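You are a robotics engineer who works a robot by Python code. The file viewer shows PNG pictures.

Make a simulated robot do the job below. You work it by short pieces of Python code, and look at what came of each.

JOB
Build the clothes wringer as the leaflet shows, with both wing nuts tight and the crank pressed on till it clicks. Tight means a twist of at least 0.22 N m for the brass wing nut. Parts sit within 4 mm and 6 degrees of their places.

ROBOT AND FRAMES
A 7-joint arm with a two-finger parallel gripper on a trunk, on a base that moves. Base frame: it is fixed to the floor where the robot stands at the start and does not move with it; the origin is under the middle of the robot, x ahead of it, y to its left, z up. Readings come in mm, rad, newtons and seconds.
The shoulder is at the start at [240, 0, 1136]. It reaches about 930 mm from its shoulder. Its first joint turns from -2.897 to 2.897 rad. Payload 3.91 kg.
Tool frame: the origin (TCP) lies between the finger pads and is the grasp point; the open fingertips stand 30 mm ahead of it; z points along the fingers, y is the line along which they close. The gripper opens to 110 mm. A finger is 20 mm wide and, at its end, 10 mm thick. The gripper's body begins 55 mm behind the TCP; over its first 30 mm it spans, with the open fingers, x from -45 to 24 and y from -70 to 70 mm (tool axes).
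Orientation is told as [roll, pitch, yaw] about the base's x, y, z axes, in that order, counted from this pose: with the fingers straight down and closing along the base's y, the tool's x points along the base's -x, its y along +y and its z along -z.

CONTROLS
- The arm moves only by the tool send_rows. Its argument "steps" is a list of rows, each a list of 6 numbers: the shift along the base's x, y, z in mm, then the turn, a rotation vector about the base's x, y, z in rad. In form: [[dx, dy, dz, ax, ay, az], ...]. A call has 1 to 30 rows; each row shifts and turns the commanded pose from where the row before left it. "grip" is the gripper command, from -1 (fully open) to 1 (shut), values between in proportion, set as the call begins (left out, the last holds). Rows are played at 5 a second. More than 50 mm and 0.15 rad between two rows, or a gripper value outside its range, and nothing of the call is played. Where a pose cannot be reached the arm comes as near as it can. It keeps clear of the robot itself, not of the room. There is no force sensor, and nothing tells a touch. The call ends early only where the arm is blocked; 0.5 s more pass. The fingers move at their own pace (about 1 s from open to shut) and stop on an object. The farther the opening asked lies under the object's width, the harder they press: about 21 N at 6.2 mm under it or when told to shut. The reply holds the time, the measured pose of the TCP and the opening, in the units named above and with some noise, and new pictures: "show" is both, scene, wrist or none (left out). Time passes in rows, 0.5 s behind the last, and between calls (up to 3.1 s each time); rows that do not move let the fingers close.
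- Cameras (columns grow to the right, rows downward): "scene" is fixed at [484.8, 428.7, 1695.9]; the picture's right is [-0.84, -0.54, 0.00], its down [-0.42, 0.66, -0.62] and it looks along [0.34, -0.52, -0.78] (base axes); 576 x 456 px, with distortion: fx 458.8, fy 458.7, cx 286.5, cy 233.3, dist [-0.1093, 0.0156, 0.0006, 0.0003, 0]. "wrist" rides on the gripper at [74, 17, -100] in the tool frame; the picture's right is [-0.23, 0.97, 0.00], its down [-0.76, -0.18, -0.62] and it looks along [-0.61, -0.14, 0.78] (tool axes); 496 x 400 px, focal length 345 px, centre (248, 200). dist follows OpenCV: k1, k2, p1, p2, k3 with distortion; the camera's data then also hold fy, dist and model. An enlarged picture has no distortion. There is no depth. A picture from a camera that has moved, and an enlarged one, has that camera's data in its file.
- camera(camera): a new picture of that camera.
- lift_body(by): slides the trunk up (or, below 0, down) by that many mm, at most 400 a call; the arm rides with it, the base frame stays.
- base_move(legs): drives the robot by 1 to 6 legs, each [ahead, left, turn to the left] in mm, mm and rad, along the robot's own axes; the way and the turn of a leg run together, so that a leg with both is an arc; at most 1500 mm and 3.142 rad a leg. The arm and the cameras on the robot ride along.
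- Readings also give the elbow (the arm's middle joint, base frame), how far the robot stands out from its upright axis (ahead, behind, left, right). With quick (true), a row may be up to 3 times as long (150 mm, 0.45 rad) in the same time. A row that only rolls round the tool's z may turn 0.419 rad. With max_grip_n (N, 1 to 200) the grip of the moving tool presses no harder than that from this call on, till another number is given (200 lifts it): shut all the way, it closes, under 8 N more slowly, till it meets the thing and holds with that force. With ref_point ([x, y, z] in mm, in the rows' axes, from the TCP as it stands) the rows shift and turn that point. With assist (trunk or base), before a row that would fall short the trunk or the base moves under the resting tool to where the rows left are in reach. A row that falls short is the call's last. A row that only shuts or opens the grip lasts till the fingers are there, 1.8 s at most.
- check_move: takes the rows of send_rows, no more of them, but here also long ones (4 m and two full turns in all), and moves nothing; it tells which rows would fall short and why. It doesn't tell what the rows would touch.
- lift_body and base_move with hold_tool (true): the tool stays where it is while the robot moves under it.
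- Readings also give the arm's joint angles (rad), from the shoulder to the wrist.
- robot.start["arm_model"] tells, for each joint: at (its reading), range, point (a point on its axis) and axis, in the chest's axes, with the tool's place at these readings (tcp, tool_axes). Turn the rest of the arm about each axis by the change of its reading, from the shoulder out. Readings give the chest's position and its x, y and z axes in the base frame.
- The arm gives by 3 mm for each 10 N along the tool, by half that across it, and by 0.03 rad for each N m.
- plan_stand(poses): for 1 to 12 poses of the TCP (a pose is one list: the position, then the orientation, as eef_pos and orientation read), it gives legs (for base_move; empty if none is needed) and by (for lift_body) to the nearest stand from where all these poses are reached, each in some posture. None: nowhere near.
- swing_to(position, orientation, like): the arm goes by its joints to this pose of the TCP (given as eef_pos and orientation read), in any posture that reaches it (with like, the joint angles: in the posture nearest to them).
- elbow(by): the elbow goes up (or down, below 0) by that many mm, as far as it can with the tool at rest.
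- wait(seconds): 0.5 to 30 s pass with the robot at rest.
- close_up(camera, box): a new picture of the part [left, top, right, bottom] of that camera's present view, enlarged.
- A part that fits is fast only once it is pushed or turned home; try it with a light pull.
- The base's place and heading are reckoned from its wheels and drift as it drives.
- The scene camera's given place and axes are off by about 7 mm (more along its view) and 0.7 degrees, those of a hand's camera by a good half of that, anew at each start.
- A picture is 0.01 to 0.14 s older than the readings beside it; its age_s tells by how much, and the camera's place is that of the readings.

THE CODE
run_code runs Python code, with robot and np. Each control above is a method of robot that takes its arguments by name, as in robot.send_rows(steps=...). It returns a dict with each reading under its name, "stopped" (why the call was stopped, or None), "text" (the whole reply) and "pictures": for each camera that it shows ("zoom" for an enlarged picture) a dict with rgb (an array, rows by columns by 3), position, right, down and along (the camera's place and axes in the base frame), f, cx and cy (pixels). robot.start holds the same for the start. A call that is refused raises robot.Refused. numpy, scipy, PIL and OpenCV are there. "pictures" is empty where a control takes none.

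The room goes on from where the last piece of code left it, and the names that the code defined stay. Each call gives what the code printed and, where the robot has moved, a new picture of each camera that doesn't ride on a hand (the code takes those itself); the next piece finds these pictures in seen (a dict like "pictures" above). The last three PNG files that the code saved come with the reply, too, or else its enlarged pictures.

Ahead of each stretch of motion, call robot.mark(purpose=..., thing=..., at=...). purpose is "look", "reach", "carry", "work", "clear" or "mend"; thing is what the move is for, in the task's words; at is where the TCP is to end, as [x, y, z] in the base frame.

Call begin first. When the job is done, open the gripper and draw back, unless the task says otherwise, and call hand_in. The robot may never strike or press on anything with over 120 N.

Request:
begin()

```text
The code runs in /workdir/runs/start0.
t: 0.0
eef_pos: [465.7, 205.9, 1182.8]
orientation: [0.0, 0.001, 0.0]
width: 110.0
joint angles: [-1.958, 1.915, 0.958, 2.178, -2.222, -1.826, -0.417]
elbow: [143.3, 315.4, 1277.6]
trunk travel left (down, up): [-651.0, 32.0]
robot x, y, heading: [-3.0, -2.7, -0.003]
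stands out: [514.0, 340.0, 395.0, 340.0]
chest position: [139.4, 0.1, 1136.4]
chest axes: [[1.0, 0.0, 0.0], [0.0, 1.0, 0.0], [0.0, 0.0, 1.0]]
at 0 s; pictures: scene
```

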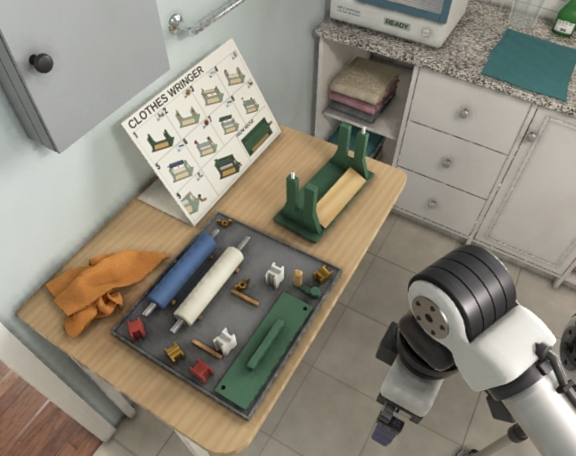

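```python
print(robot.start.keys())
print(robot.start['text'])
print(robot.start['arm_model'])
for k,v in robot.start['pictures'].items():
    print(k,{a:b for a,b in v.items() if a!='rgb'})
r=robot.close_up(camera='scene',box=[115,30,295,230])
print({a:b for a,b in r['pictures']['zoom'].items() if a!='rgb'}, r['pictures']['zoom']['rgb'].shape)
r=robot.close_up(camera='scene',box=[100,200,350,430])
r=robot.close_up(camera='scene',box=[260,110,400,250])
```

```text
dict_keys(['stopped', 'text', 't', 'eef_pos', 'orientation', 'width', 'joint angles', 'elbow', 'trunk travel left (down, up)', 'robot x, y, heading', 'stands out', 'chest position', 'chest axes', 'pictures', 'arm_model'])
t: 0.0
eef_pos: [465.7, 205.9, 1182.8]
orientation: [0.0, 0.001, 0.0]
width: 110.0
joint angles: [-1.958, 1.915, 0.958, 2.178, -2.222, -1.826, -0.417]
elbow: [143.3, 315.4, 1277.6]
trunk travel left (down, up): [-651.0, 32.0]
robot x, y, heading: [-3.0, -2.7, -0.003]
stands out: [514.0, 340.0, 395.0, 340.0]
chest position: [139.4, 0.1, 1136.4]
chest axes: [[1.0, 0.0, 0.0], [0.0, 1.0, 0.0], [0.0, 0.0, 1.0]]
{'at': [-1.95826, 1.91532, 0.95766, 2.17817, -2.22163, -1.82544, -0.41626], 'range': [[-2.86234, 2.86234], [-1.15192, 2.16421], [-2.56563, 2.56563], [0.03491, 2.56563], [-2.86234, 2.86234], [-2.00713, 2.00713], [-3.00197, 3.00197]], 'point': [[100.0, 0.0, 100.0], [100.0, 0.0, 0.0], [61.6, 94.1, 36.5], [1.3, 318.3, 140.7], [109.7, 301.0, 190.4], [326.3, 205.2, 252.1], [326.3, 205.3, 182.1]], 'axis': [[0.0, 0.0, -1.0], [0.9259, 0.3778, 0.0], [-0.3556, 0.8714, 0.3378], [0.4283, 0.4732, -0.7698], [0.8851, -0.3913, 0.2519], [-0.4043, -0.9146, -0.0001], [0.0002, 0.0001, -1.0]], 'slides': [False, False, False, False, False, False, False], 'tcp': [326.4, 205.3, 47.1], 'tool_axes': [[-1.0, -0.0001,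 -0.0002], [-0.0001, 1.0, 0.0001], [0.0002, 0.0001, -1.0]]}
scene {'position': array([ 484.8,  428.7, 1695.9]), 'right': array([-0.8415, -0.5402,  0.    ]), 'down': array([-0.4228,  0.6586, -0.6224]), 'along': array([ 0.3363, -0.5238, -0.7827]), 'f': 458.8, 'cx': 286.5, 'cy': 233.3, 'fy': 458.7, 'dist': array([-0.1093,  0.0156,  0.0006,  0.0003,  0.    ]), 'model': 'radial', 'age_s': 0.101}
wrist {'position': array([ 393.6,  222.4, 1284.5]), 'right': array([ 2.273e-01,  9.739e-01, -8.000e-04]), 'down': array([ 0.762 , -0.1773,  0.6228]), 'along': array([ 0.6064, -0.1422, -0.7824]), 'f': 344.9, 'cx': 248.0, 'cy': 200.0, 'age_s': 0.079}
{'position': array([ 484.8,  428.7, 1695.9]), 'right': array([-0.8415, -0.5402,  0.    ]), 'down': array([-0.4228,  0.6586, -0.6224]), 'along': array([ 0.3363, -0.5238, -0.7827]), 'f': 1000.9, 'cx': 473.1, 'cy': 461.5, 'age_s': 0.101} (454, 576, 3)
at 0 s; pictures: 002_zoom.png, 003_zoom.png, 004_zoom.png
```

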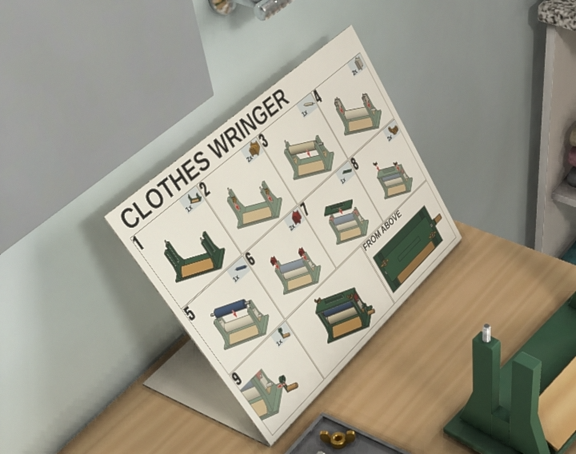

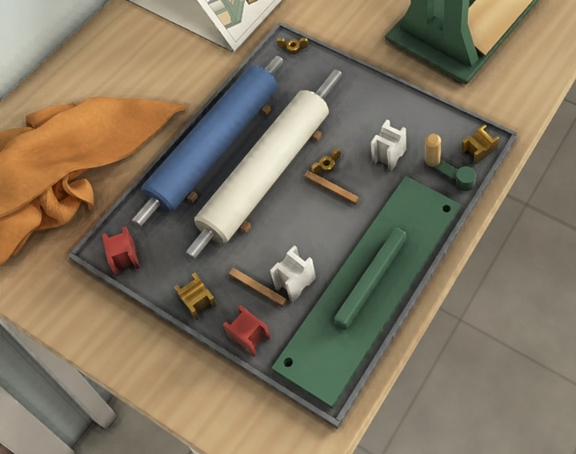

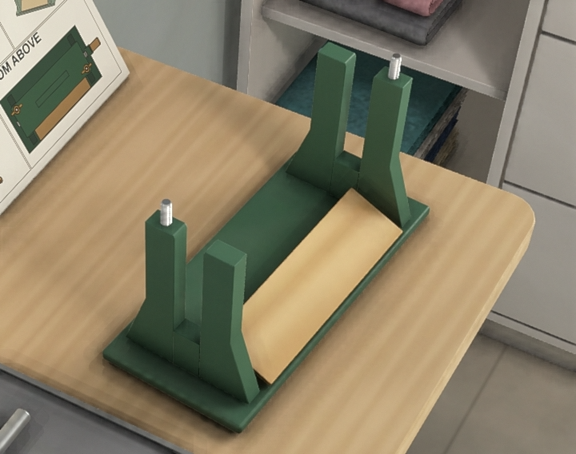

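```python
import cv2
from PIL import Image
def zoom(box,cam='scene'):
    return robot.close_up(camera=cam,box=box)['pictures']['zoom']
def save(a,name,s=1):
    if s!=1: a=cv2.resize(a,None,fx=s,fy=s,interpolation=cv2.INTER_CUBIC)
    Image.fromarray(a).save(name)
z1=zoom([125,75,215,165]); save(z1['rgb'],'a.png',2)
z2=zoom([195,50,285,140]); save(z2['rgb'],'b.png',2)
z3=zoom([160,135,250,225]); save(z3['rgb'],'c.png',2)
```

```text
at 0 s; pictures: a.png, b.png, c.png
```

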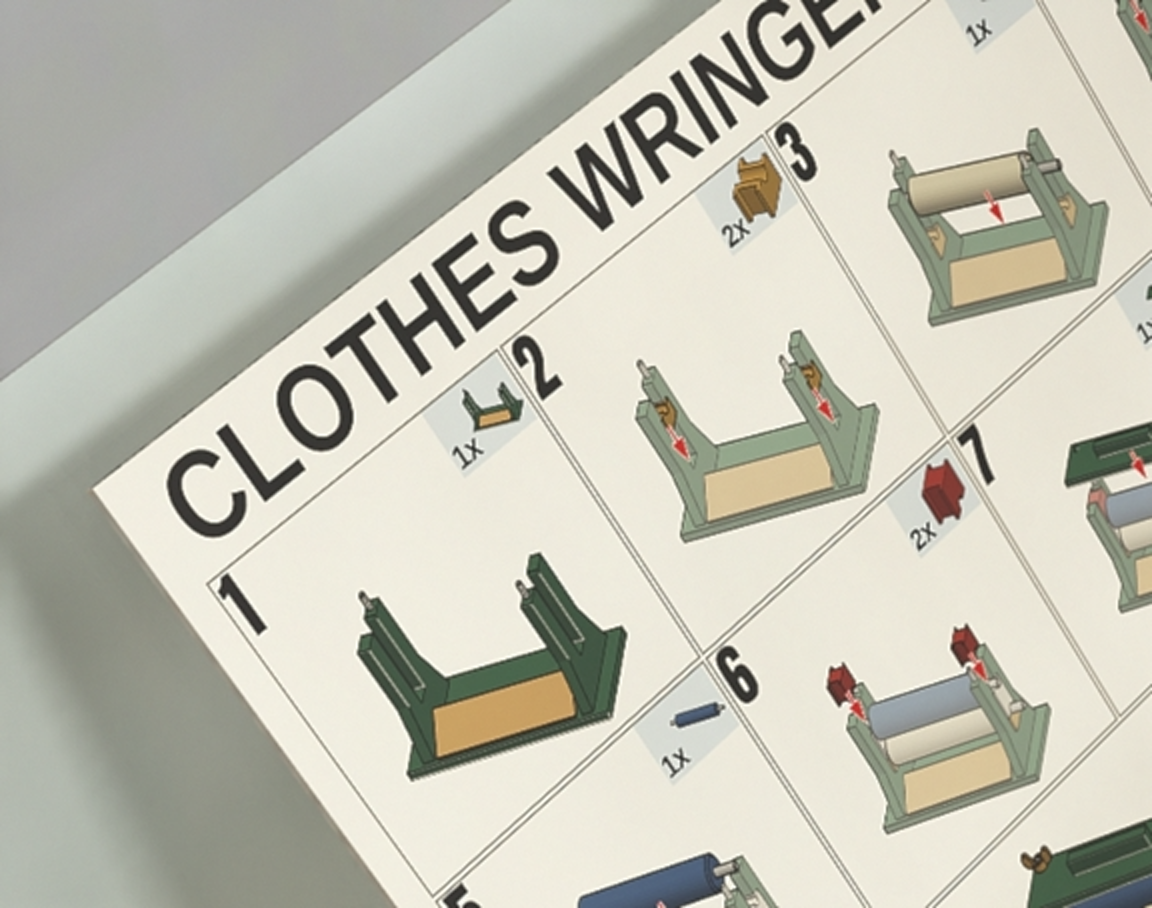

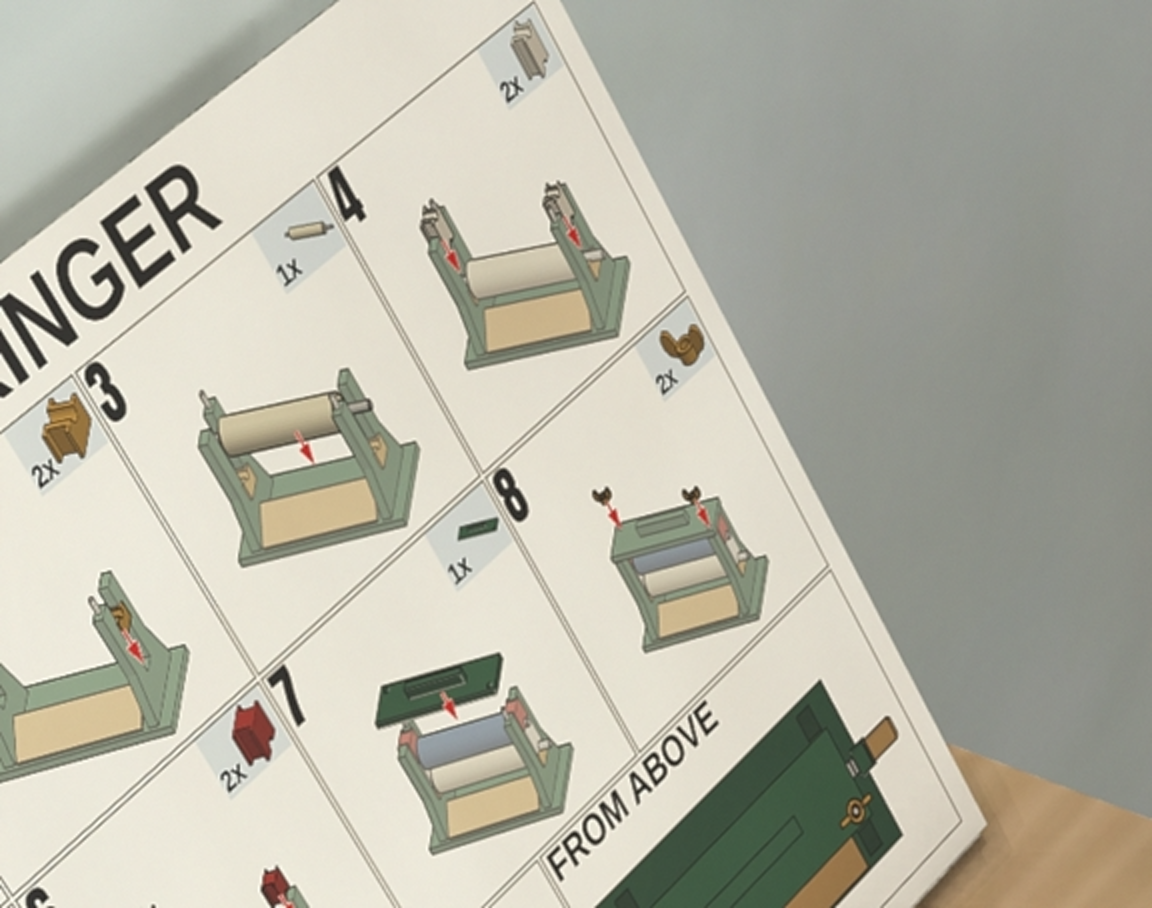

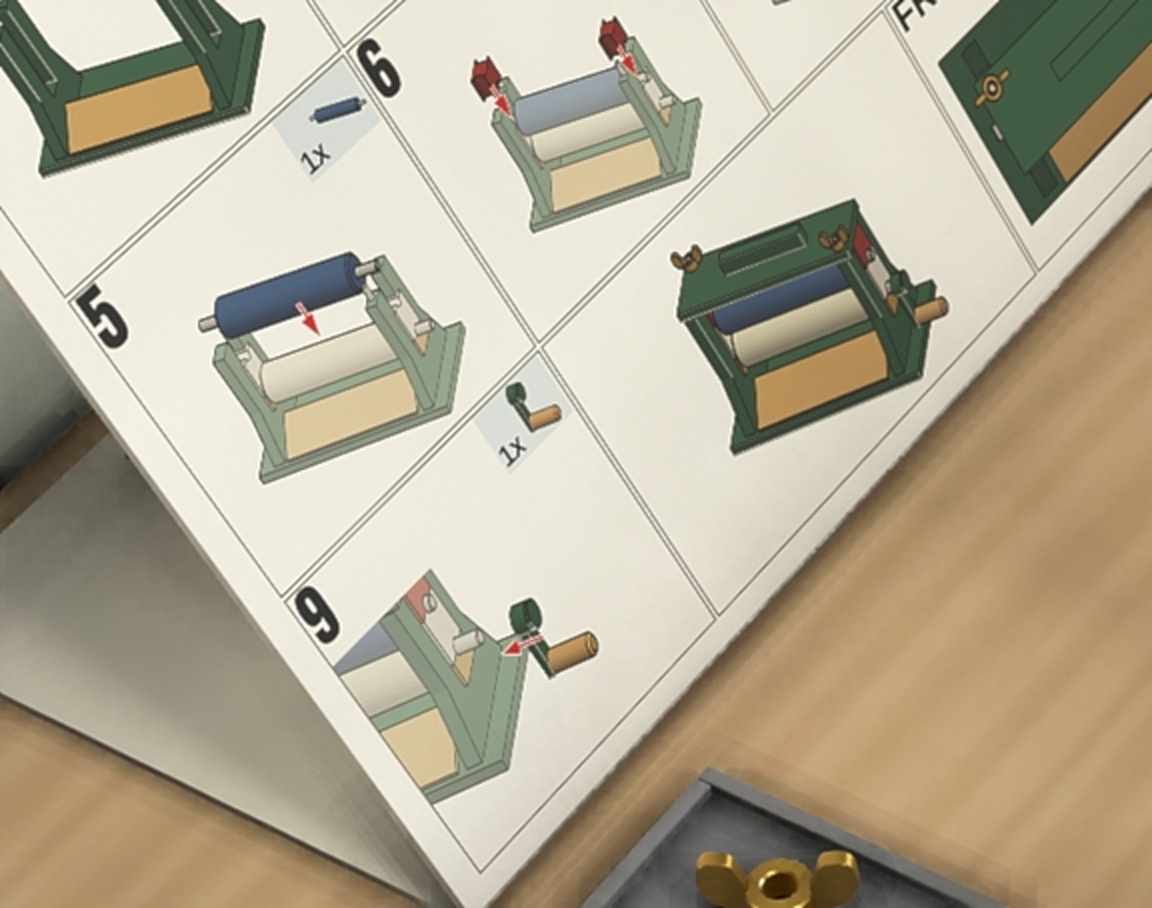

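```python
z1=zoom([250,245,346,321]); save(z1['rgb'],'a.png',2)
z2=zoom([155,315,251,391]); save(z2['rgb'],'b.png',2)
w=robot.camera(camera='wrist')['pictures']['wrist']; save(w['rgb'],'c.png',2)
```

```text
at 0 s; pictures: a.png, b.png, c.png
```

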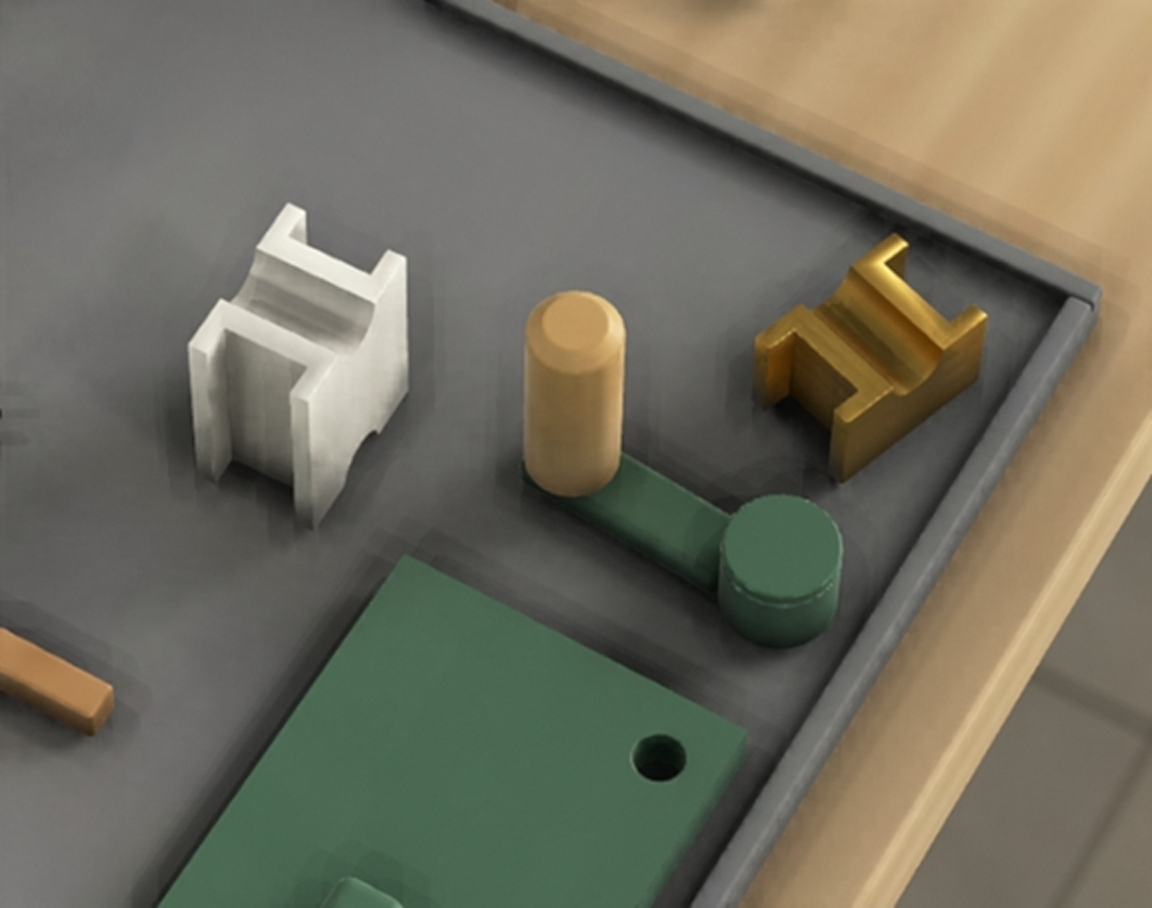

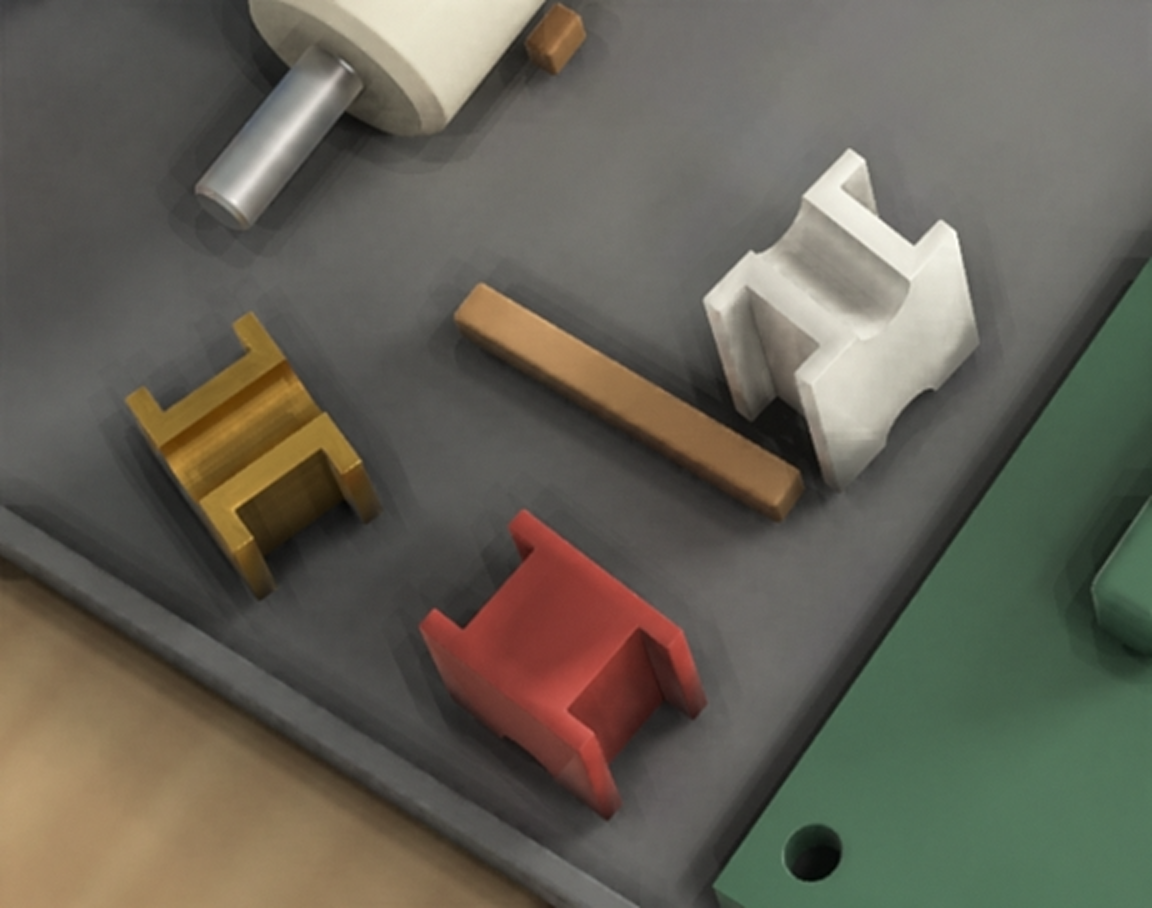

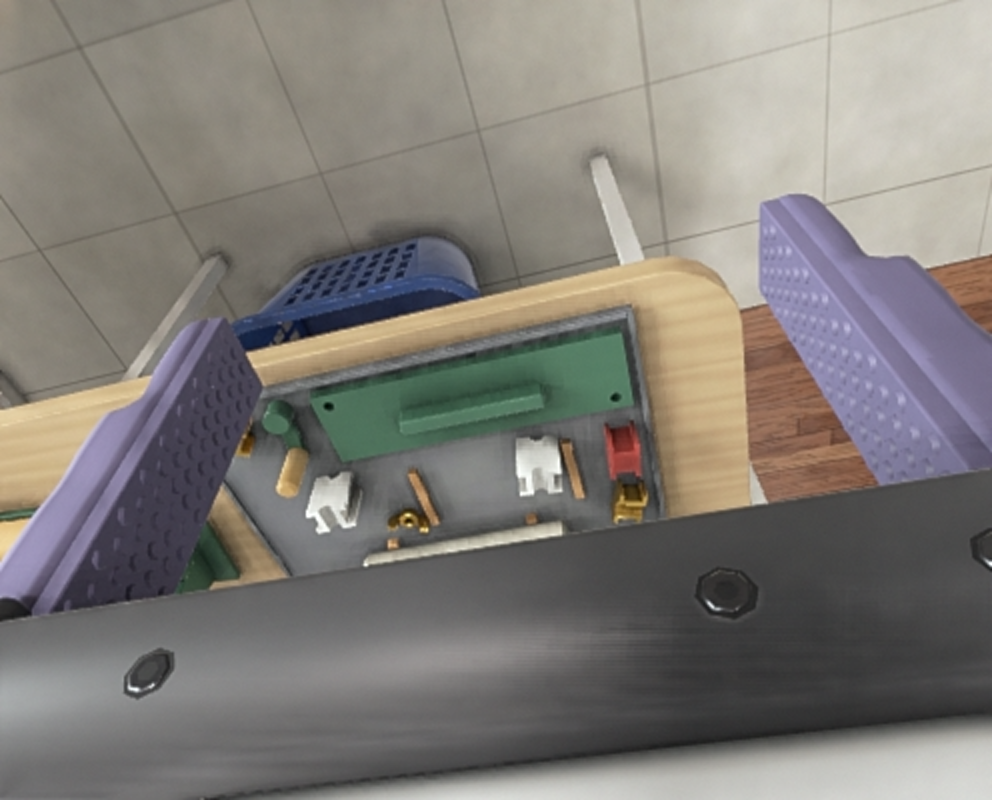

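```python
import pickle
from scipy.spatial.transform import Rotation as Rot
from scipy.optimize import least_squares
np.set_printoptions(precision=2,suppress=True,linewidth=160)
PICS={}
def Z(name,box,cam='scene',s=2,out=None):
    p=zoom(box,cam); PICS[name]=p; p['s']=s
    save(p['rgb'],(out or name)+'.png',s); return p
Z('s_fr1',[265,165,361,241]);Z('s_fr2',[305,115,401,191]);Z('w0',[120,150,340,300],'wrist')
for k in PICS: print(k,{a:b for a,b in PICS[k].items() if a!='rgb'},PICS[k]['rgb'].shape)
```

```text
s_fr1 {'position': array([ 484.8,  428.7, 1695.9]), 'right': array([-0.84, -0.54,  0.  ]), 'down': array([-0.42,  0.66, -0.62]), 'along': array([ 0.34, -0.52, -0.78]), 'f': 2730.7, 'cx': 129.1, 'cy': 408.5, 'age_s': 0.101, 's': 2} (454, 576, 3)
s_fr2 {'position': array([ 484.8,  428.7, 1695.9]), 'right': array([-0.84, -0.54,  0.  ]), 'down': array([-0.42,  0.66, -0.62]), 'along': array([ 0.34, -0.52, -0.78]), 'f': 2683.6, 'cx': -105.9, 'cy': 702.1, 'age_s': 0.101, 's': 2} (454, 576, 3)
w0 {'position': array([ 393.6,  222.4, 1284.5]), 'right': array([ 0.23,  0.97, -0.  ]), 'down': array([ 0.76, -0.18,  0.62]), 'along': array([ 0.61, -0.14, -0.78]), 'f': 777.6, 'cx': 288.6, 'cy': 143.6, 'age_s': 0.079, 's': 2} (400, 496, 3)
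at 0 s; pictures: s_fr1.png, s_fr2.png, w0.png
```

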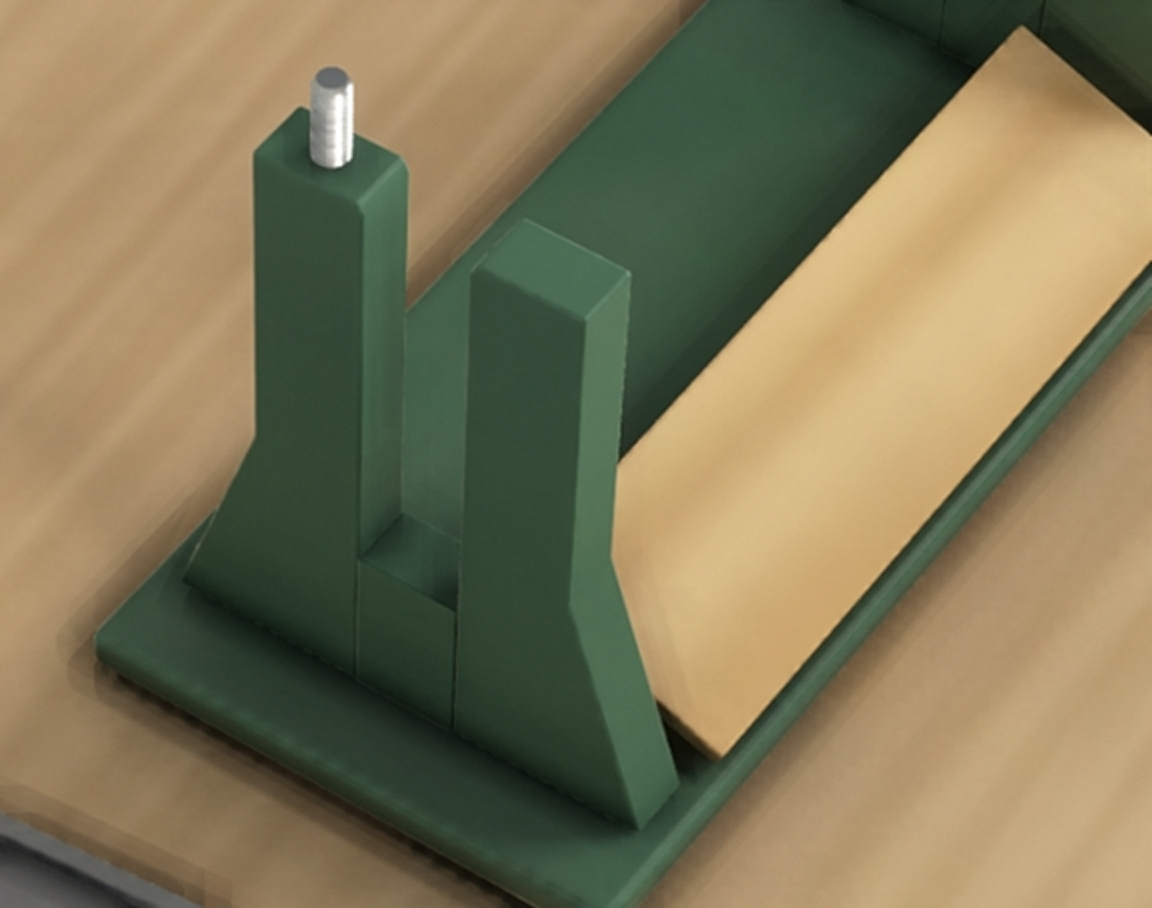

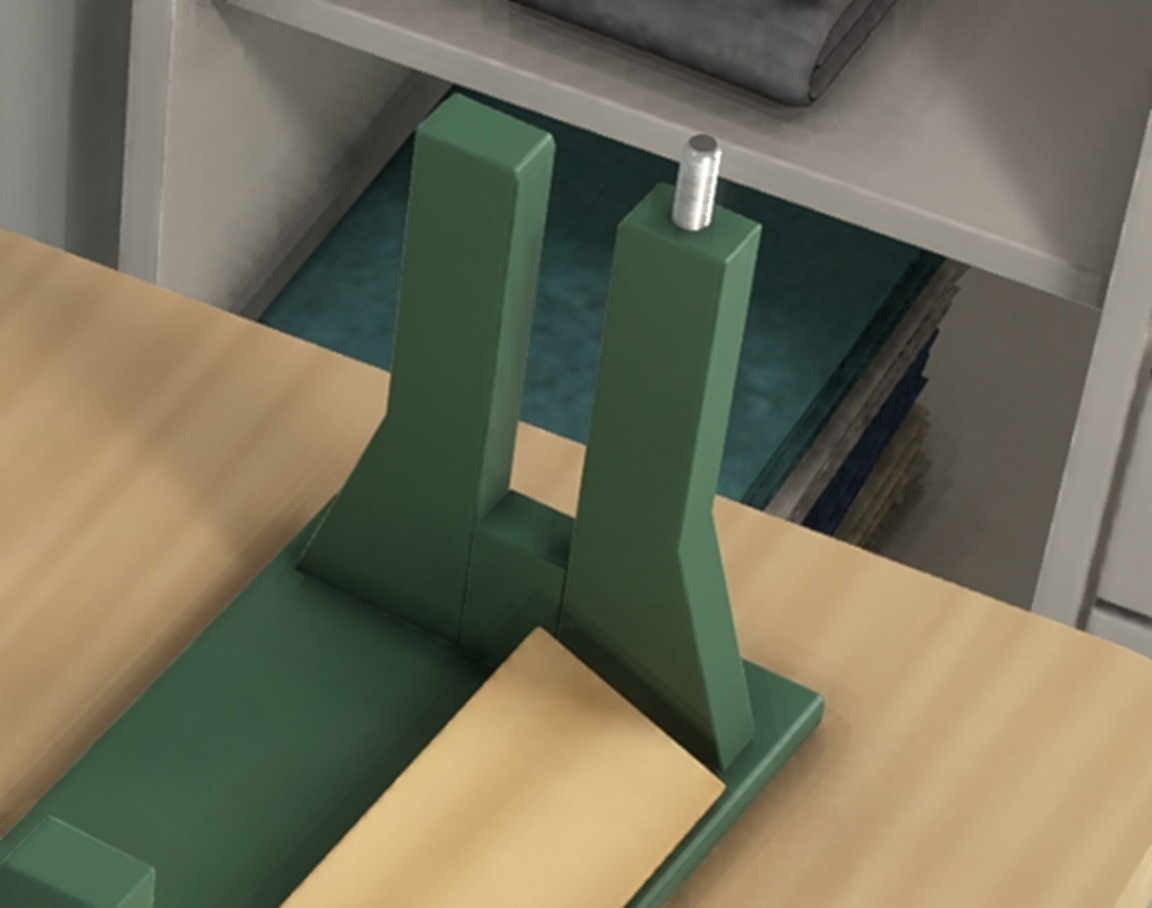

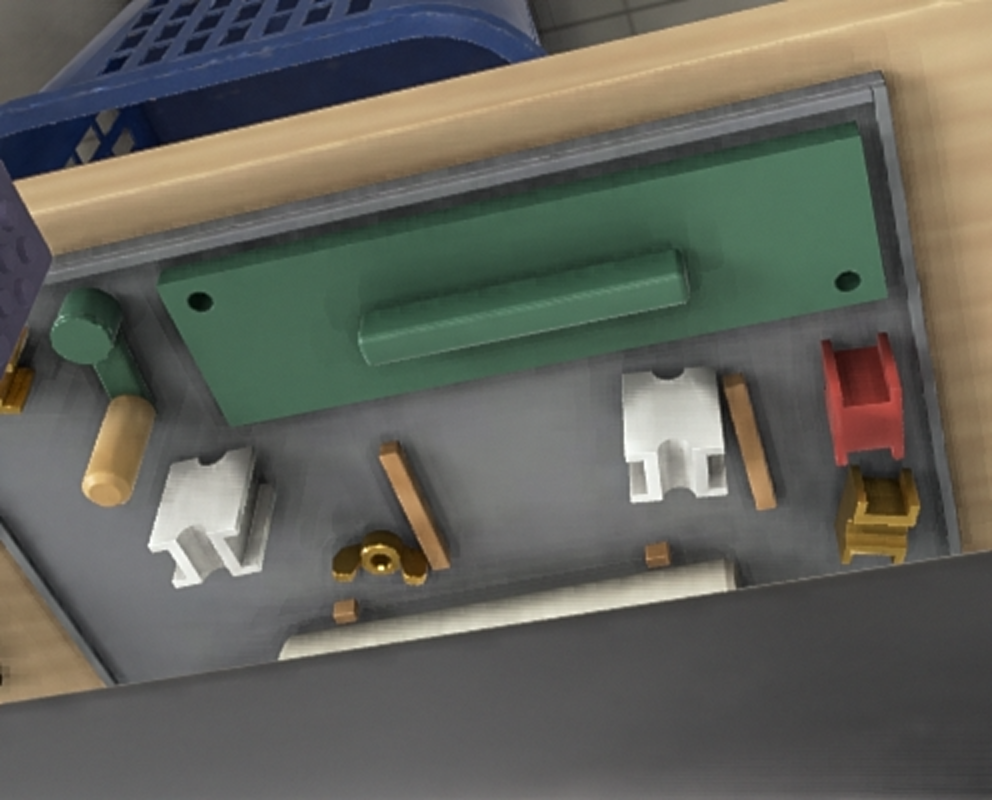

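```python
z1['s']=2;z2['s']=2;PICS['sA']=z1;PICS['sB']=z2
def ray(p,u,v):
    if isinstance(p,str): p=PICS[p]
    s=p.get('s',1)
    x=(u/s-p['cx'])/p['f']; y=(v/s-p['cy'])/p.get('fy',p['f'])
    if 'dist' in p:
        q=cv2.undistortPoints(np.array([[[x,y]]],float),np.eye(3),np.array(p['dist']))[0,0]; x,y=q
    d=np.array(p['along'])+x*np.array(p['right'])+y*np.array(p['down'])
    return np.array(p['position'],float),d/np.linalg.norm(d)
def onz(p,u,v,z):
    o,d=ray(p,u,v); return o+d*(z-o[2])/d[2]
def tri(*obs):
    A=np.zeros((3,3));b=np.zeros(3);R=[ray(*o) for o in obs]
    for o,d in R:
        M=np.eye(3)-np.outer(d,d);A+=M;b+=M@o
    P=np.linalg.solve(A,b)
    return P,np.array([np.linalg.norm(np.cross(P-o,d)) for o,d in R])
print(tri(('sA',659,757),('w0',200,301)))
print(tri(('sB',813,853),('w0',847,281)))
print(tri(('sA',576,322),('w0',106,488)))
print(tri(('sA',782,545),('w0',84,334)))
print(tri(('sA',406,556),('w0',232,426)))
print(tri(('sA',746,733),('w0',160,282)))
print(tri(('sB',716,886),('w0',886,297)))
```

```text
(array([708.15,   8.56, 846.52]), array([0.39, 0.39]))
(array([749.06, 238.09, 849.89]), array([0.59, 0.59]))
(array([756.1 , -39.6 , 884.37]), array([0.32, 0.32]))
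(array([710.97, -37.88, 849.84]), array([0.37, 0.37]))
(array([767.14,  -0.93, 849.16]), array([0.76, 0.76]))
(array([698.03,  -3.85, 844.86]), array([0.36, 0.36]))
(array([758.68, 250.85, 850.81]), array([0.7, 0.7]))
at 0 s; pictures: none, as the robot has not moved
```

```python
Z('sC',[200,205,296,281]);Z('sD',[115,280,211,356]);Z('sE',[200,260,296,336])
for z in (835,840,845):
    print(z,[onz('s_fr1',*q,z) for q in [(97,637),(185,580),(640,830),(678,785),(357,678),(453,727)]], [onz('s_fr2',*q,z) for q in [(822,697),(297,568),(722,768),(752,738),(459,643)]])
```

```text
835 [array([ 908.45, -169.45,  835.  ]), array([ 901.67, -192.34,  835.  ]), array([ 788.31, -186.08,  835.  ]), array([ 787.69, -200.28,  835.  ]), array([ 857.33, -189.12,  835.  ]), array([ 833.92, -188.65,  835.  ])] [array([ 767.3 , -449.33,  835.  ]), array([ 889.56, -422.02,  835.  ]), array([ 776.26, -416.33,  835.  ]), array([ 774.84, -428.67,  835.  ]), array([ 845.67, -420.16,  835.  ])]
840 [array([ 905.99, -165.97,  840.  ]), array([ 899.25, -188.73,  840.  ]), array([ 786.55, -182.51,  840.  ]), array([ 785.93, -196.63,  840.  ]), array([ 855.17, -185.53,  840.  ]), array([ 831.9 , -185.07,  840.  ])] [array([ 765.65, -444.23,  840.  ]), array([ 887.2 , -417.07,  840.  ]), array([ 774.57, -411.42,  840.  ]), array([ 773.16, -423.69,  840.  ]), array([ 843.58, -415.23,  840.  ])]
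845 [array([ 903.53, -162.5 ,  845.  ]), array([ 896.83, -185.12,  845.  ]), array([ 784.79, -178.94,  845.  ]), array([ 784.17, -192.97,  845.  ]), array([ 853.  , -181.95,  845.  ]), array([ 829.87, -181.48,  845.  ])] [array([ 764.01, -439.13,  845.  ]), array([ 884.85, -412.13,  845.  ]), array([ 772.88, -406.51,  845.  ]), array([ 771.47, -418.71,  845.  ]), array([ 841.48, -410.3 ,  845.  ])]
at 0 s; pictures: sC.png, sD.png, sE.png
```

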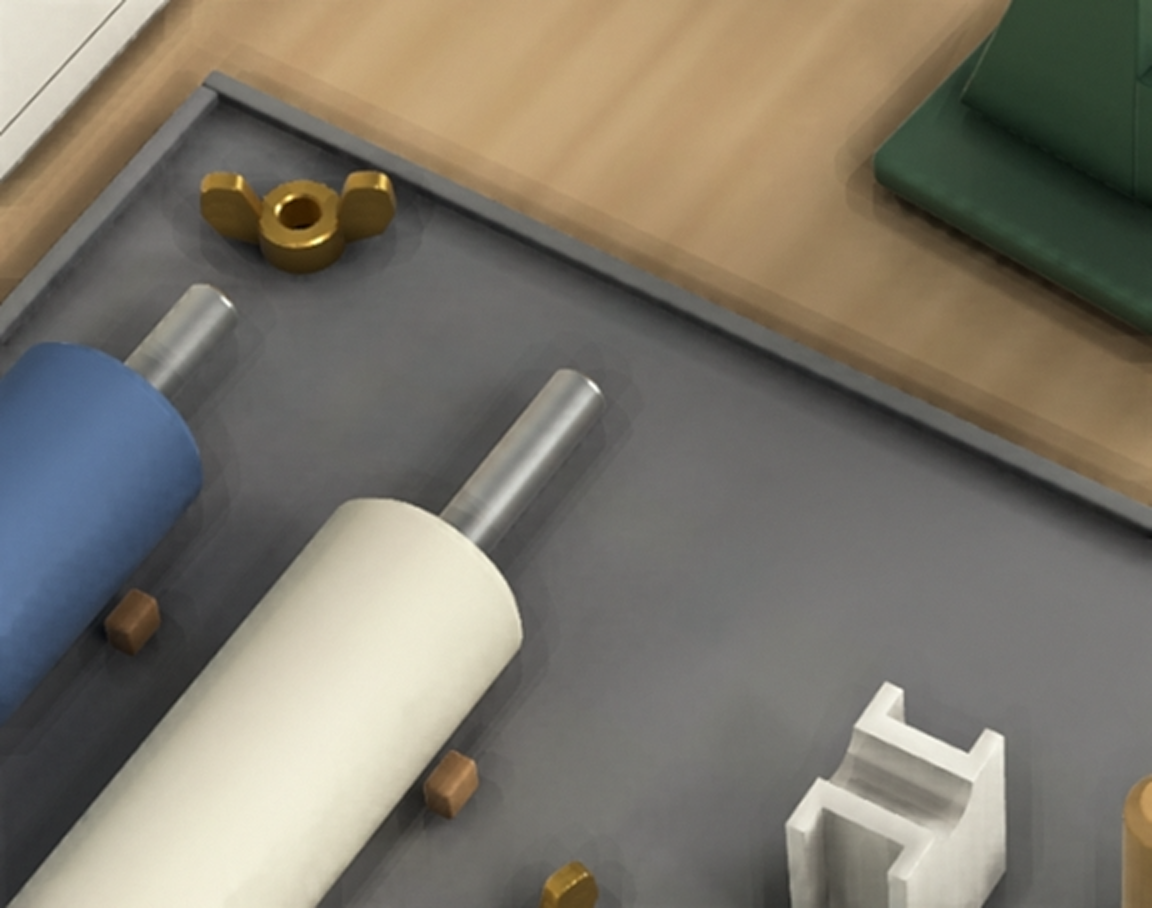

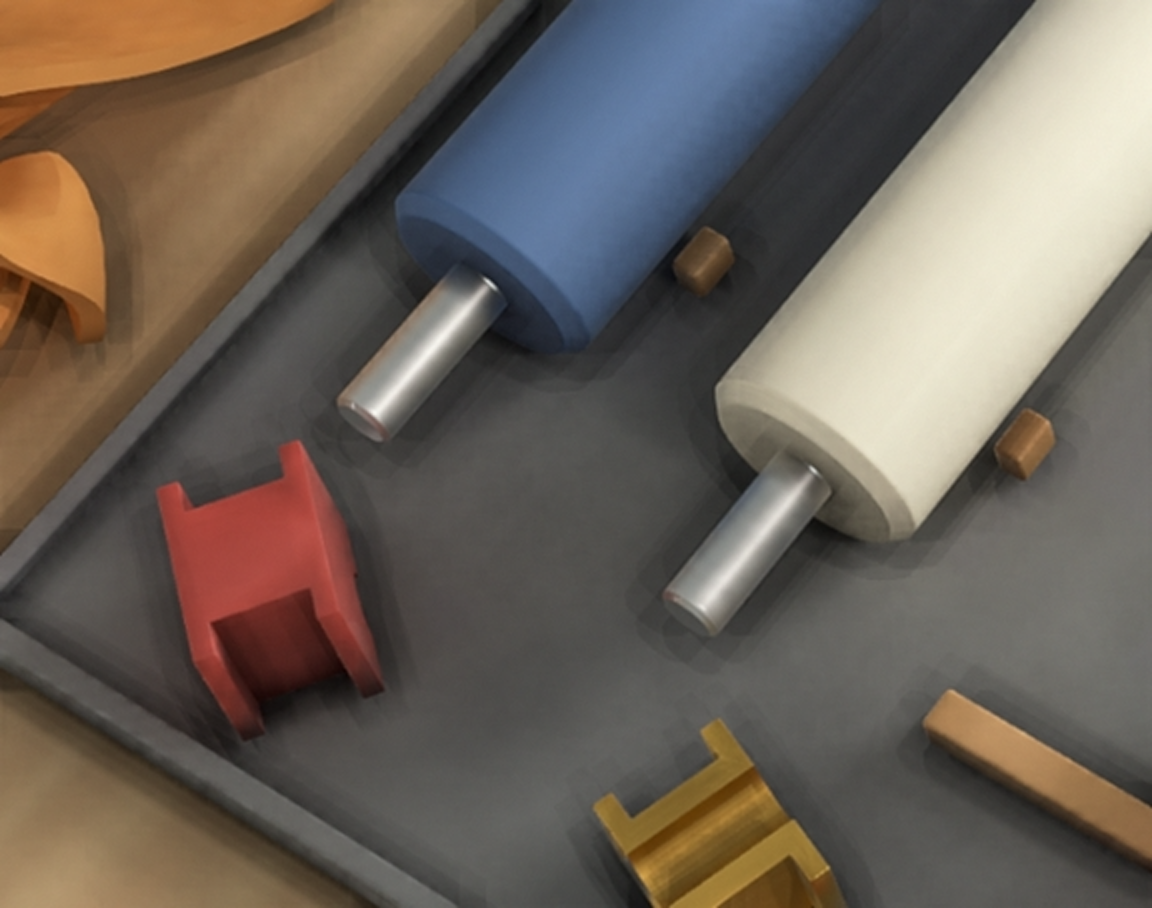

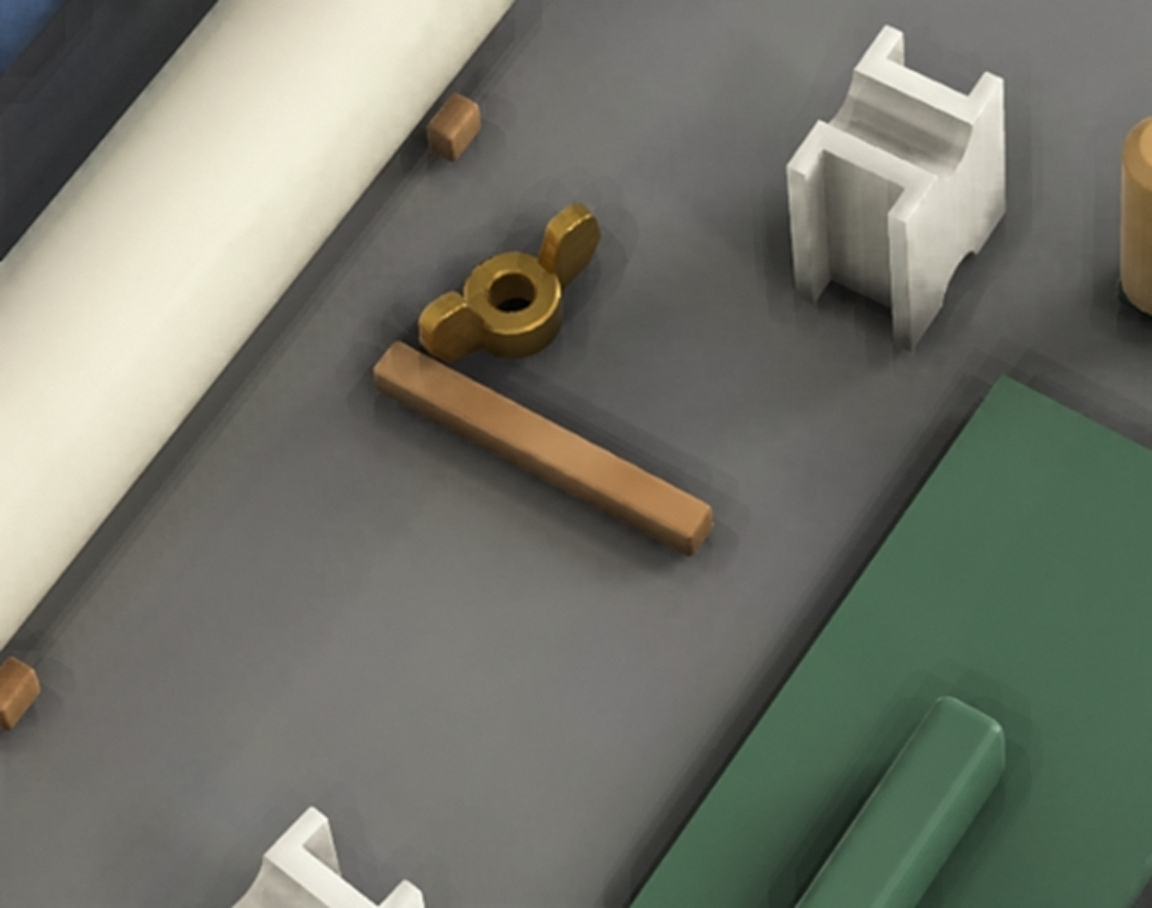

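```python
def above(p,u,v,xy):
    o,d=ray(p,u,v); t=np.dot(np.array(xy[:2])-o[:2],d[:2])/np.dot(d[:2],d[:2]); P=o+t*d; return P
zb=843
A=onz('s_fr1',357,678,zb);B=onz('s_fr1',453,727,zb);C=onz('s_fr2',459,643,zb)
print(A,B,C)
print('slot bottom',above('s_fr1',358,558,A),above('s_fr1',457,610,B),above('s_fr2',472,526,C))
print('top',above('s_fr1',360,207,A),above('s_fr1',471,268,B),above('s_fr2',516,175,C))
zt=above('s_fr1',471,268,B)[2]
print([onz('s_fr1',*q,zt) for q in [(471,268),(586,323),(631,273),(524,219),(254,153),(360,207),(407,160),(302,105),(331,158)]])
print([onz('s_fr2',*q,zt) for q in [(417,128),(516,175),(555,138),(455,92),(619,223),(725,263),(762,227),(662,182),(692,221)]])
print('stud',above('s_fr1',332,77,onz('s_fr1',331,158,zt)))
S=robot.start['pictures']['scene']; PICS['S0']=S
print('table',[onz('S0',*q,830) for q in [(16,315),(225,455),(250,445),(407,177),(395,166),(285,127)]])
print('leaflet',[onz('S0',*q,830) for q in [(195,226),(282,131),(137,198)]])
print('tray',[onz('S0',*q,838) for q in [(111,332),(247,418),(341,270),(218,213)]])
for x in (900,950,1000,1050,1100):
    o,d=ray('S0',58,152); P=o+d*(x-o[0])/d[0]; o,d=ray('S0',168,70); Q=o+d*(P[2]-o[2])/d[2]; print('cab',P,Q)
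poses=[[710,-80,870,0,0,0],[930,235,880,0,0,0],[950,-100,870,0,0,0],[845,-420,1050,0,0,0],[845,-500,905,0,1.05,-1.57],[711,-38,860,0,-0.5,0]]
print(robot.plan_stand(poses=poses))
```

```text
[ 853.87 -183.38  843.  ] [ 830.68 -182.92  843.  ] [ 842.32 -412.28  843.  ]
slot bottom [ 854.15 -183.21  880.04] [ 830.87 -182.81  879.26] [ 842.85 -412.05  878.59]
top [ 855.03 -182.68  978.08] [ 831.02 -182.72  975.33] [ 843.34 -411.84  976.43]
[array([ 831.02, -182.72,  975.33]), array([ 806.23, -182.15,  975.33]), array([ 805.71, -197.46,  975.33]), array([ 829.32, -198.75,  975.33]), array([ 880.59, -186.32,  975.33]), array([ 856.45, -185.02,  975.33]), array([ 855.59, -200.17,  975.33]), array([ 879.9 , -201.93,  975.33]), array([ 867.79, -192.96,  975.33])]
[array([ 868.8 , -415.59,  975.33]), array([ 843.89, -413.13,  975.33]), array([ 842.69, -428.4 ,  975.33]), array([ 867.78, -430.6 ,  975.33]), array([ 818.56, -410.87,  975.33]), array([ 794.27, -411.26,  975.33]), array([ 792.97, -425.77,  975.33]), array([ 817.09, -427.62,  975.33]), array([ 806.08, -419.65,  975.33])]
stud [ 867.82 -192.95  996.06]
table [array([1232.9 ,  362.52,  830.  ]), array([676.95, 331.86, 830.  ]), array([649.73, 293.24, 830.  ]), array([ 688.09, -490.03,  830.  ]), array([ 733.31, -511.89,  830.  ]), array([1079.25, -488.9 ,  830.  ])]
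leaflet [array([1058.16,  -48.79,  830.  ]), array([1076.54, -468.36,  830.  ]), array([1247.95,  -39.41,  830.  ])]
tray [array([1018.83,  272.03,  838.  ]), array([680.51, 258.15, 838.  ]), array([ 693.19, -122.87,  838.  ]), array([1031.38, -107.76,  838.  ])]
cab [ 900.    248.94 1368.  ] [ 905.     62.54 1368.  ]
cab [ 950.    227.29 1328.52] [ 955.61   18.44 1328.52]
cab [1000.    205.65 1289.03] [1006.21  -25.65 1289.03]
cab [1050.    184.   1249.54] [1056.81  -69.75 1249.54]
cab [1100.    162.35 1210.06] [1107.41 -113.84 1210.06]
{'stopped': None, 'text': 'legs: [[300.0, -300.0, 0.0]]\nby: -100.0', 'legs': [[300.0, -300.0, 0.0]], 'by': -100.0, 'pictures': {}}
at 0 s; pictures: scene
```

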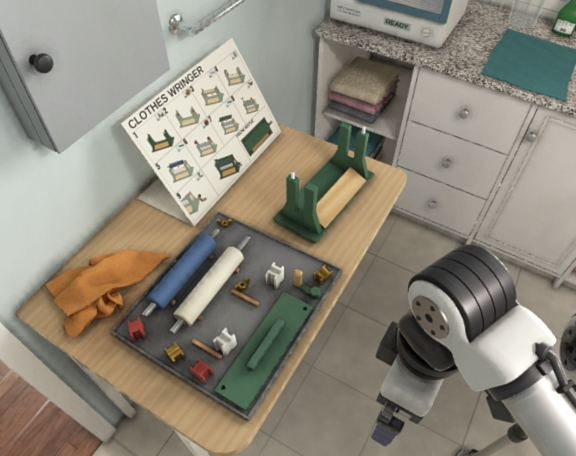

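```python
AM=robot.start['arm_model']
q0=np.array(AM['at']);PT=np.array(AM['point']);AX=np.array(AM['axis']);AX=AX/np.linalg.norm(AX,axis=1)[:,None]
RNG=np.array(AM['range']);TCP0=np.array(AM['tcp']);TR0=np.array(AM['tool_axes']).T
R0=np.diag([-1.,1,-1])
def RO(o): return Rot.from_euler('xyz',o).as_matrix()@R0
def OR(R): return Rot.from_matrix(R@R0).as_euler('xyz')
def fk(q):
    R=np.eye(3);t=np.zeros(3);pts=[];axs=[]
    for i in range(7):
        pts.append(R@PT[i]+t);axs.append(R@AX[i])
        Ri=Rot.from_rotvec(AX[i]*(q[i]-q0[i])).as_matrix()
        t=t+R@(PT[i]-Ri@PT[i]);R=R@Ri
    return R@TCP0+t,R@TR0,np.array(pts),np.array(axs)
def ik_step(q,p,R,null=True,it=30):
    q=q.copy()
    for k in range(it):
        P,Rq,pts,axs=fk(q)
        e=np.r_[(p-P)/300,Rot.from_matrix(R@Rq.T).as_rotvec()]
        J=np.vstack([np.cross(axs,P-pts).T/300,axs.T])
        mid=RNG.mean(1);half=(RNG[:,1]-RNG[:,0])/2;u=(q-mid)/half
        w=np.ones(7)
        Jp=J.T@np.linalg.inv(J@J.T+1e-4*np.eye(6))
        dq=Jp@e
        if null: dq+=(np.eye(7)-Jp@J)@(-0.1*u**7)
        dq*=min(1,0.3/np.abs(dq).max())
        q=np.clip(q+dq,RNG[:,0],RNG[:,1])
    P,Rq,pts,axs=fk(q)
    return q,np.linalg.norm(p-P),Rot.from_matrix(R@Rq.T).magnitude(),pts[3]
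def path(q,chest,poses,n=6):
    P,R,_,_=fk(q);P=P+chest
    for ps in poses:
        P1=np.array(ps[:3],float);R1=RO(ps[3:]);rv=Rot.from_matrix(R1@R.T).as_rotvec()
        for k in range(1,n+1):
            q,e,a,el=ik_step(q,P+(P1-P)*k/n-chest,Rot.from_rotvec(rv*k/n).as_matrix()@R,it=8 if k<n else 25)
        P,R=P1,R1
        print(ps,'q',q,'err %.1f %.2f'%(e,a),'elbow',(el+chest).round())
    return q
poses=[[710,-80,870,0,0,0],[838,-420,1050,0,0,0],[838,-420,920,0,0,0],[930,235,880,0,0,0],[950,-100,870,0,0,0],[840,-305,1050,0,0,1.57],[840,-305,1050,0,0,0],[840,-305,1050,0,0,-1.57],[711,-38,860,0,-0.6,0],[800,-400,1080,0,0.3,-.8],[838,-510,905,0,0.95,-1.57]]
for b in [(230,-130),(250,-220)]:
    print(b);path(q0,np.array([139.4+b[0],b[1],1136.4]),poses)
```

```text
(230, -130)
[710, -80, 870, 0, 0, 0] q [-1.5   1.62  1.84  2.57 -1.36 -1.39 -1.14] err 23.0 0.06 elbow [ 530.  226. 1146.]
[838, -420, 1050, 0, 0, 0] q [-0.3   1.81  1.44  1.87 -1.84 -1.63 -1.6 ] err 0.0 0.00 elbow [ 813.  -60. 1226.]
[838, -420, 920, 0, 0, 0] q [-0.29  1.64  1.65  1.93 -1.61 -1.47 -1.63] err 0.0 0.00 elbow [ 824.  -60. 1160.]
[930, 235, 880, 0, 0, 0] q [-1.38  1.56  1.7   1.43 -1.58 -1.44 -0.05] err 0.0 0.00 elbow [ 572.  217. 1130.]
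[950, -100, 870, 0, 0, 0] q [-0.99  1.55  1.71  1.87 -1.51 -1.44 -0.88] err 0.0 0.00 elbow [ 695.  152. 1124.]
[840, -305, 1050, 0, 0, 1.57] q [-0.66  1.96  1.46  2.08 -1.96 -1.47 -2.99] err 0.0 0.00 elbow [ 753.   45. 1277.]
[840, -305, 1050, 0, 0, 0] q [-0.63  1.8   1.38  2.08 -1.87 -1.63 -1.47] err 0.0 0.00 elbow [ 771.   49. 1225.]
[840, -305, 1050, 0, 0, -1.57] q [-0.63  1.8   1.37  2.08 -1.86 -1.63  0.1 ] err 0.0 0.00 elbow [ 772.   49. 1224.]
[711, -38, 860, 0, -0.6, 0] q [-2.19  1.47  2.17  2.57 -0.53 -1.07 -0.84] err 139.3 0.28 elbow [ 288.  178. 1080.]
[800, -400, 1080, 0, 0.3, -0.8] q [-0.24  1.9   1.47  1.79 -2.13 -1.81 -0.8 ] err 0.0 0.00 elbow [ 808.  -84. 1256.]
[838, -510, 905, 0, 0.95, -1.57] q [ 0.61  1.73  2.3   0.98 -2.   -2.01  0.19] err 5.5 0.03 elbow [ 748. -359. 1171.]
(250, -220)
[710, -80, 870, 0, 0, 0] q [-1.83  1.62  1.83  2.57 -1.38 -1.39 -0.75] err 4.5 0.01 elbow [ 429.  137. 1145.]
[838, -420, 1050, 0, 0, 0] q [-0.57  1.81  1.37  2.1  -1.88 -1.61 -1.56] err 0.0 0.00 elbow [ 801.  -61. 1228.]
[838, -420, 920, 0, 0, 0] q [-0.55  1.65  1.65  2.16 -1.6  -1.46 -1.6 ] err 0.0 0.00 elbow [ 813.  -61. 1164.]
[930, 235, 880, 0, 0, 0] q [-1.4   1.55  1.68  1.19 -1.59 -1.46  0.2 ] err 0.0 0.00 elbow [ 587.  128. 1125.]
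[950, -100, 870, 0, 0, 0] q [-1.19  1.55  1.72  1.89 -1.51 -1.44 -0.7 ] err 0.0 0.00 elbow [ 654.  102. 1125.]
[840, -305, 1050, 0, 0, 1.57] q [-0.95  1.93  1.38  2.23 -1.97 -1.49 -2.87] err 0.0 0.00 elbow [ 711.   33. 1270.]
[840, -305, 1050, 0, 0, 0] q [-0.92  1.8   1.32  2.23 -1.9  -1.62 -1.35] err 0.0 0.00 elbow [ 727.   37. 1225.]
[840, -305, 1050, 0, 0, -1.57] q [-0.92  1.79  1.32  2.23 -1.9  -1.62  0.22] err 0.0 0.00 elbow [ 728.   37. 1224.]
[711, -38, 860, 0, -0.6, 0] q [-2.43  1.45  2.03  2.57 -0.9  -0.92 -0.38] err 55.8 0.11 elbow [ 241.   36. 1076.]
[800, -400, 1080, 0, 0.3, -0.8] q [-0.51  1.91  1.39  2.03 -2.16 -1.79 -0.77] err 0.0 0.00 elbow [ 801.  -84. 1261.]
[838, -510, 905, 0, 0.95, -1.57] q [ 0.35  1.83  2.22  1.45 -1.99 -1.94 -0.02] err 0.0 0.00 elbow [ 812. -367. 1210.]
at 0 s; pictures: none, as the robot has not moved
```

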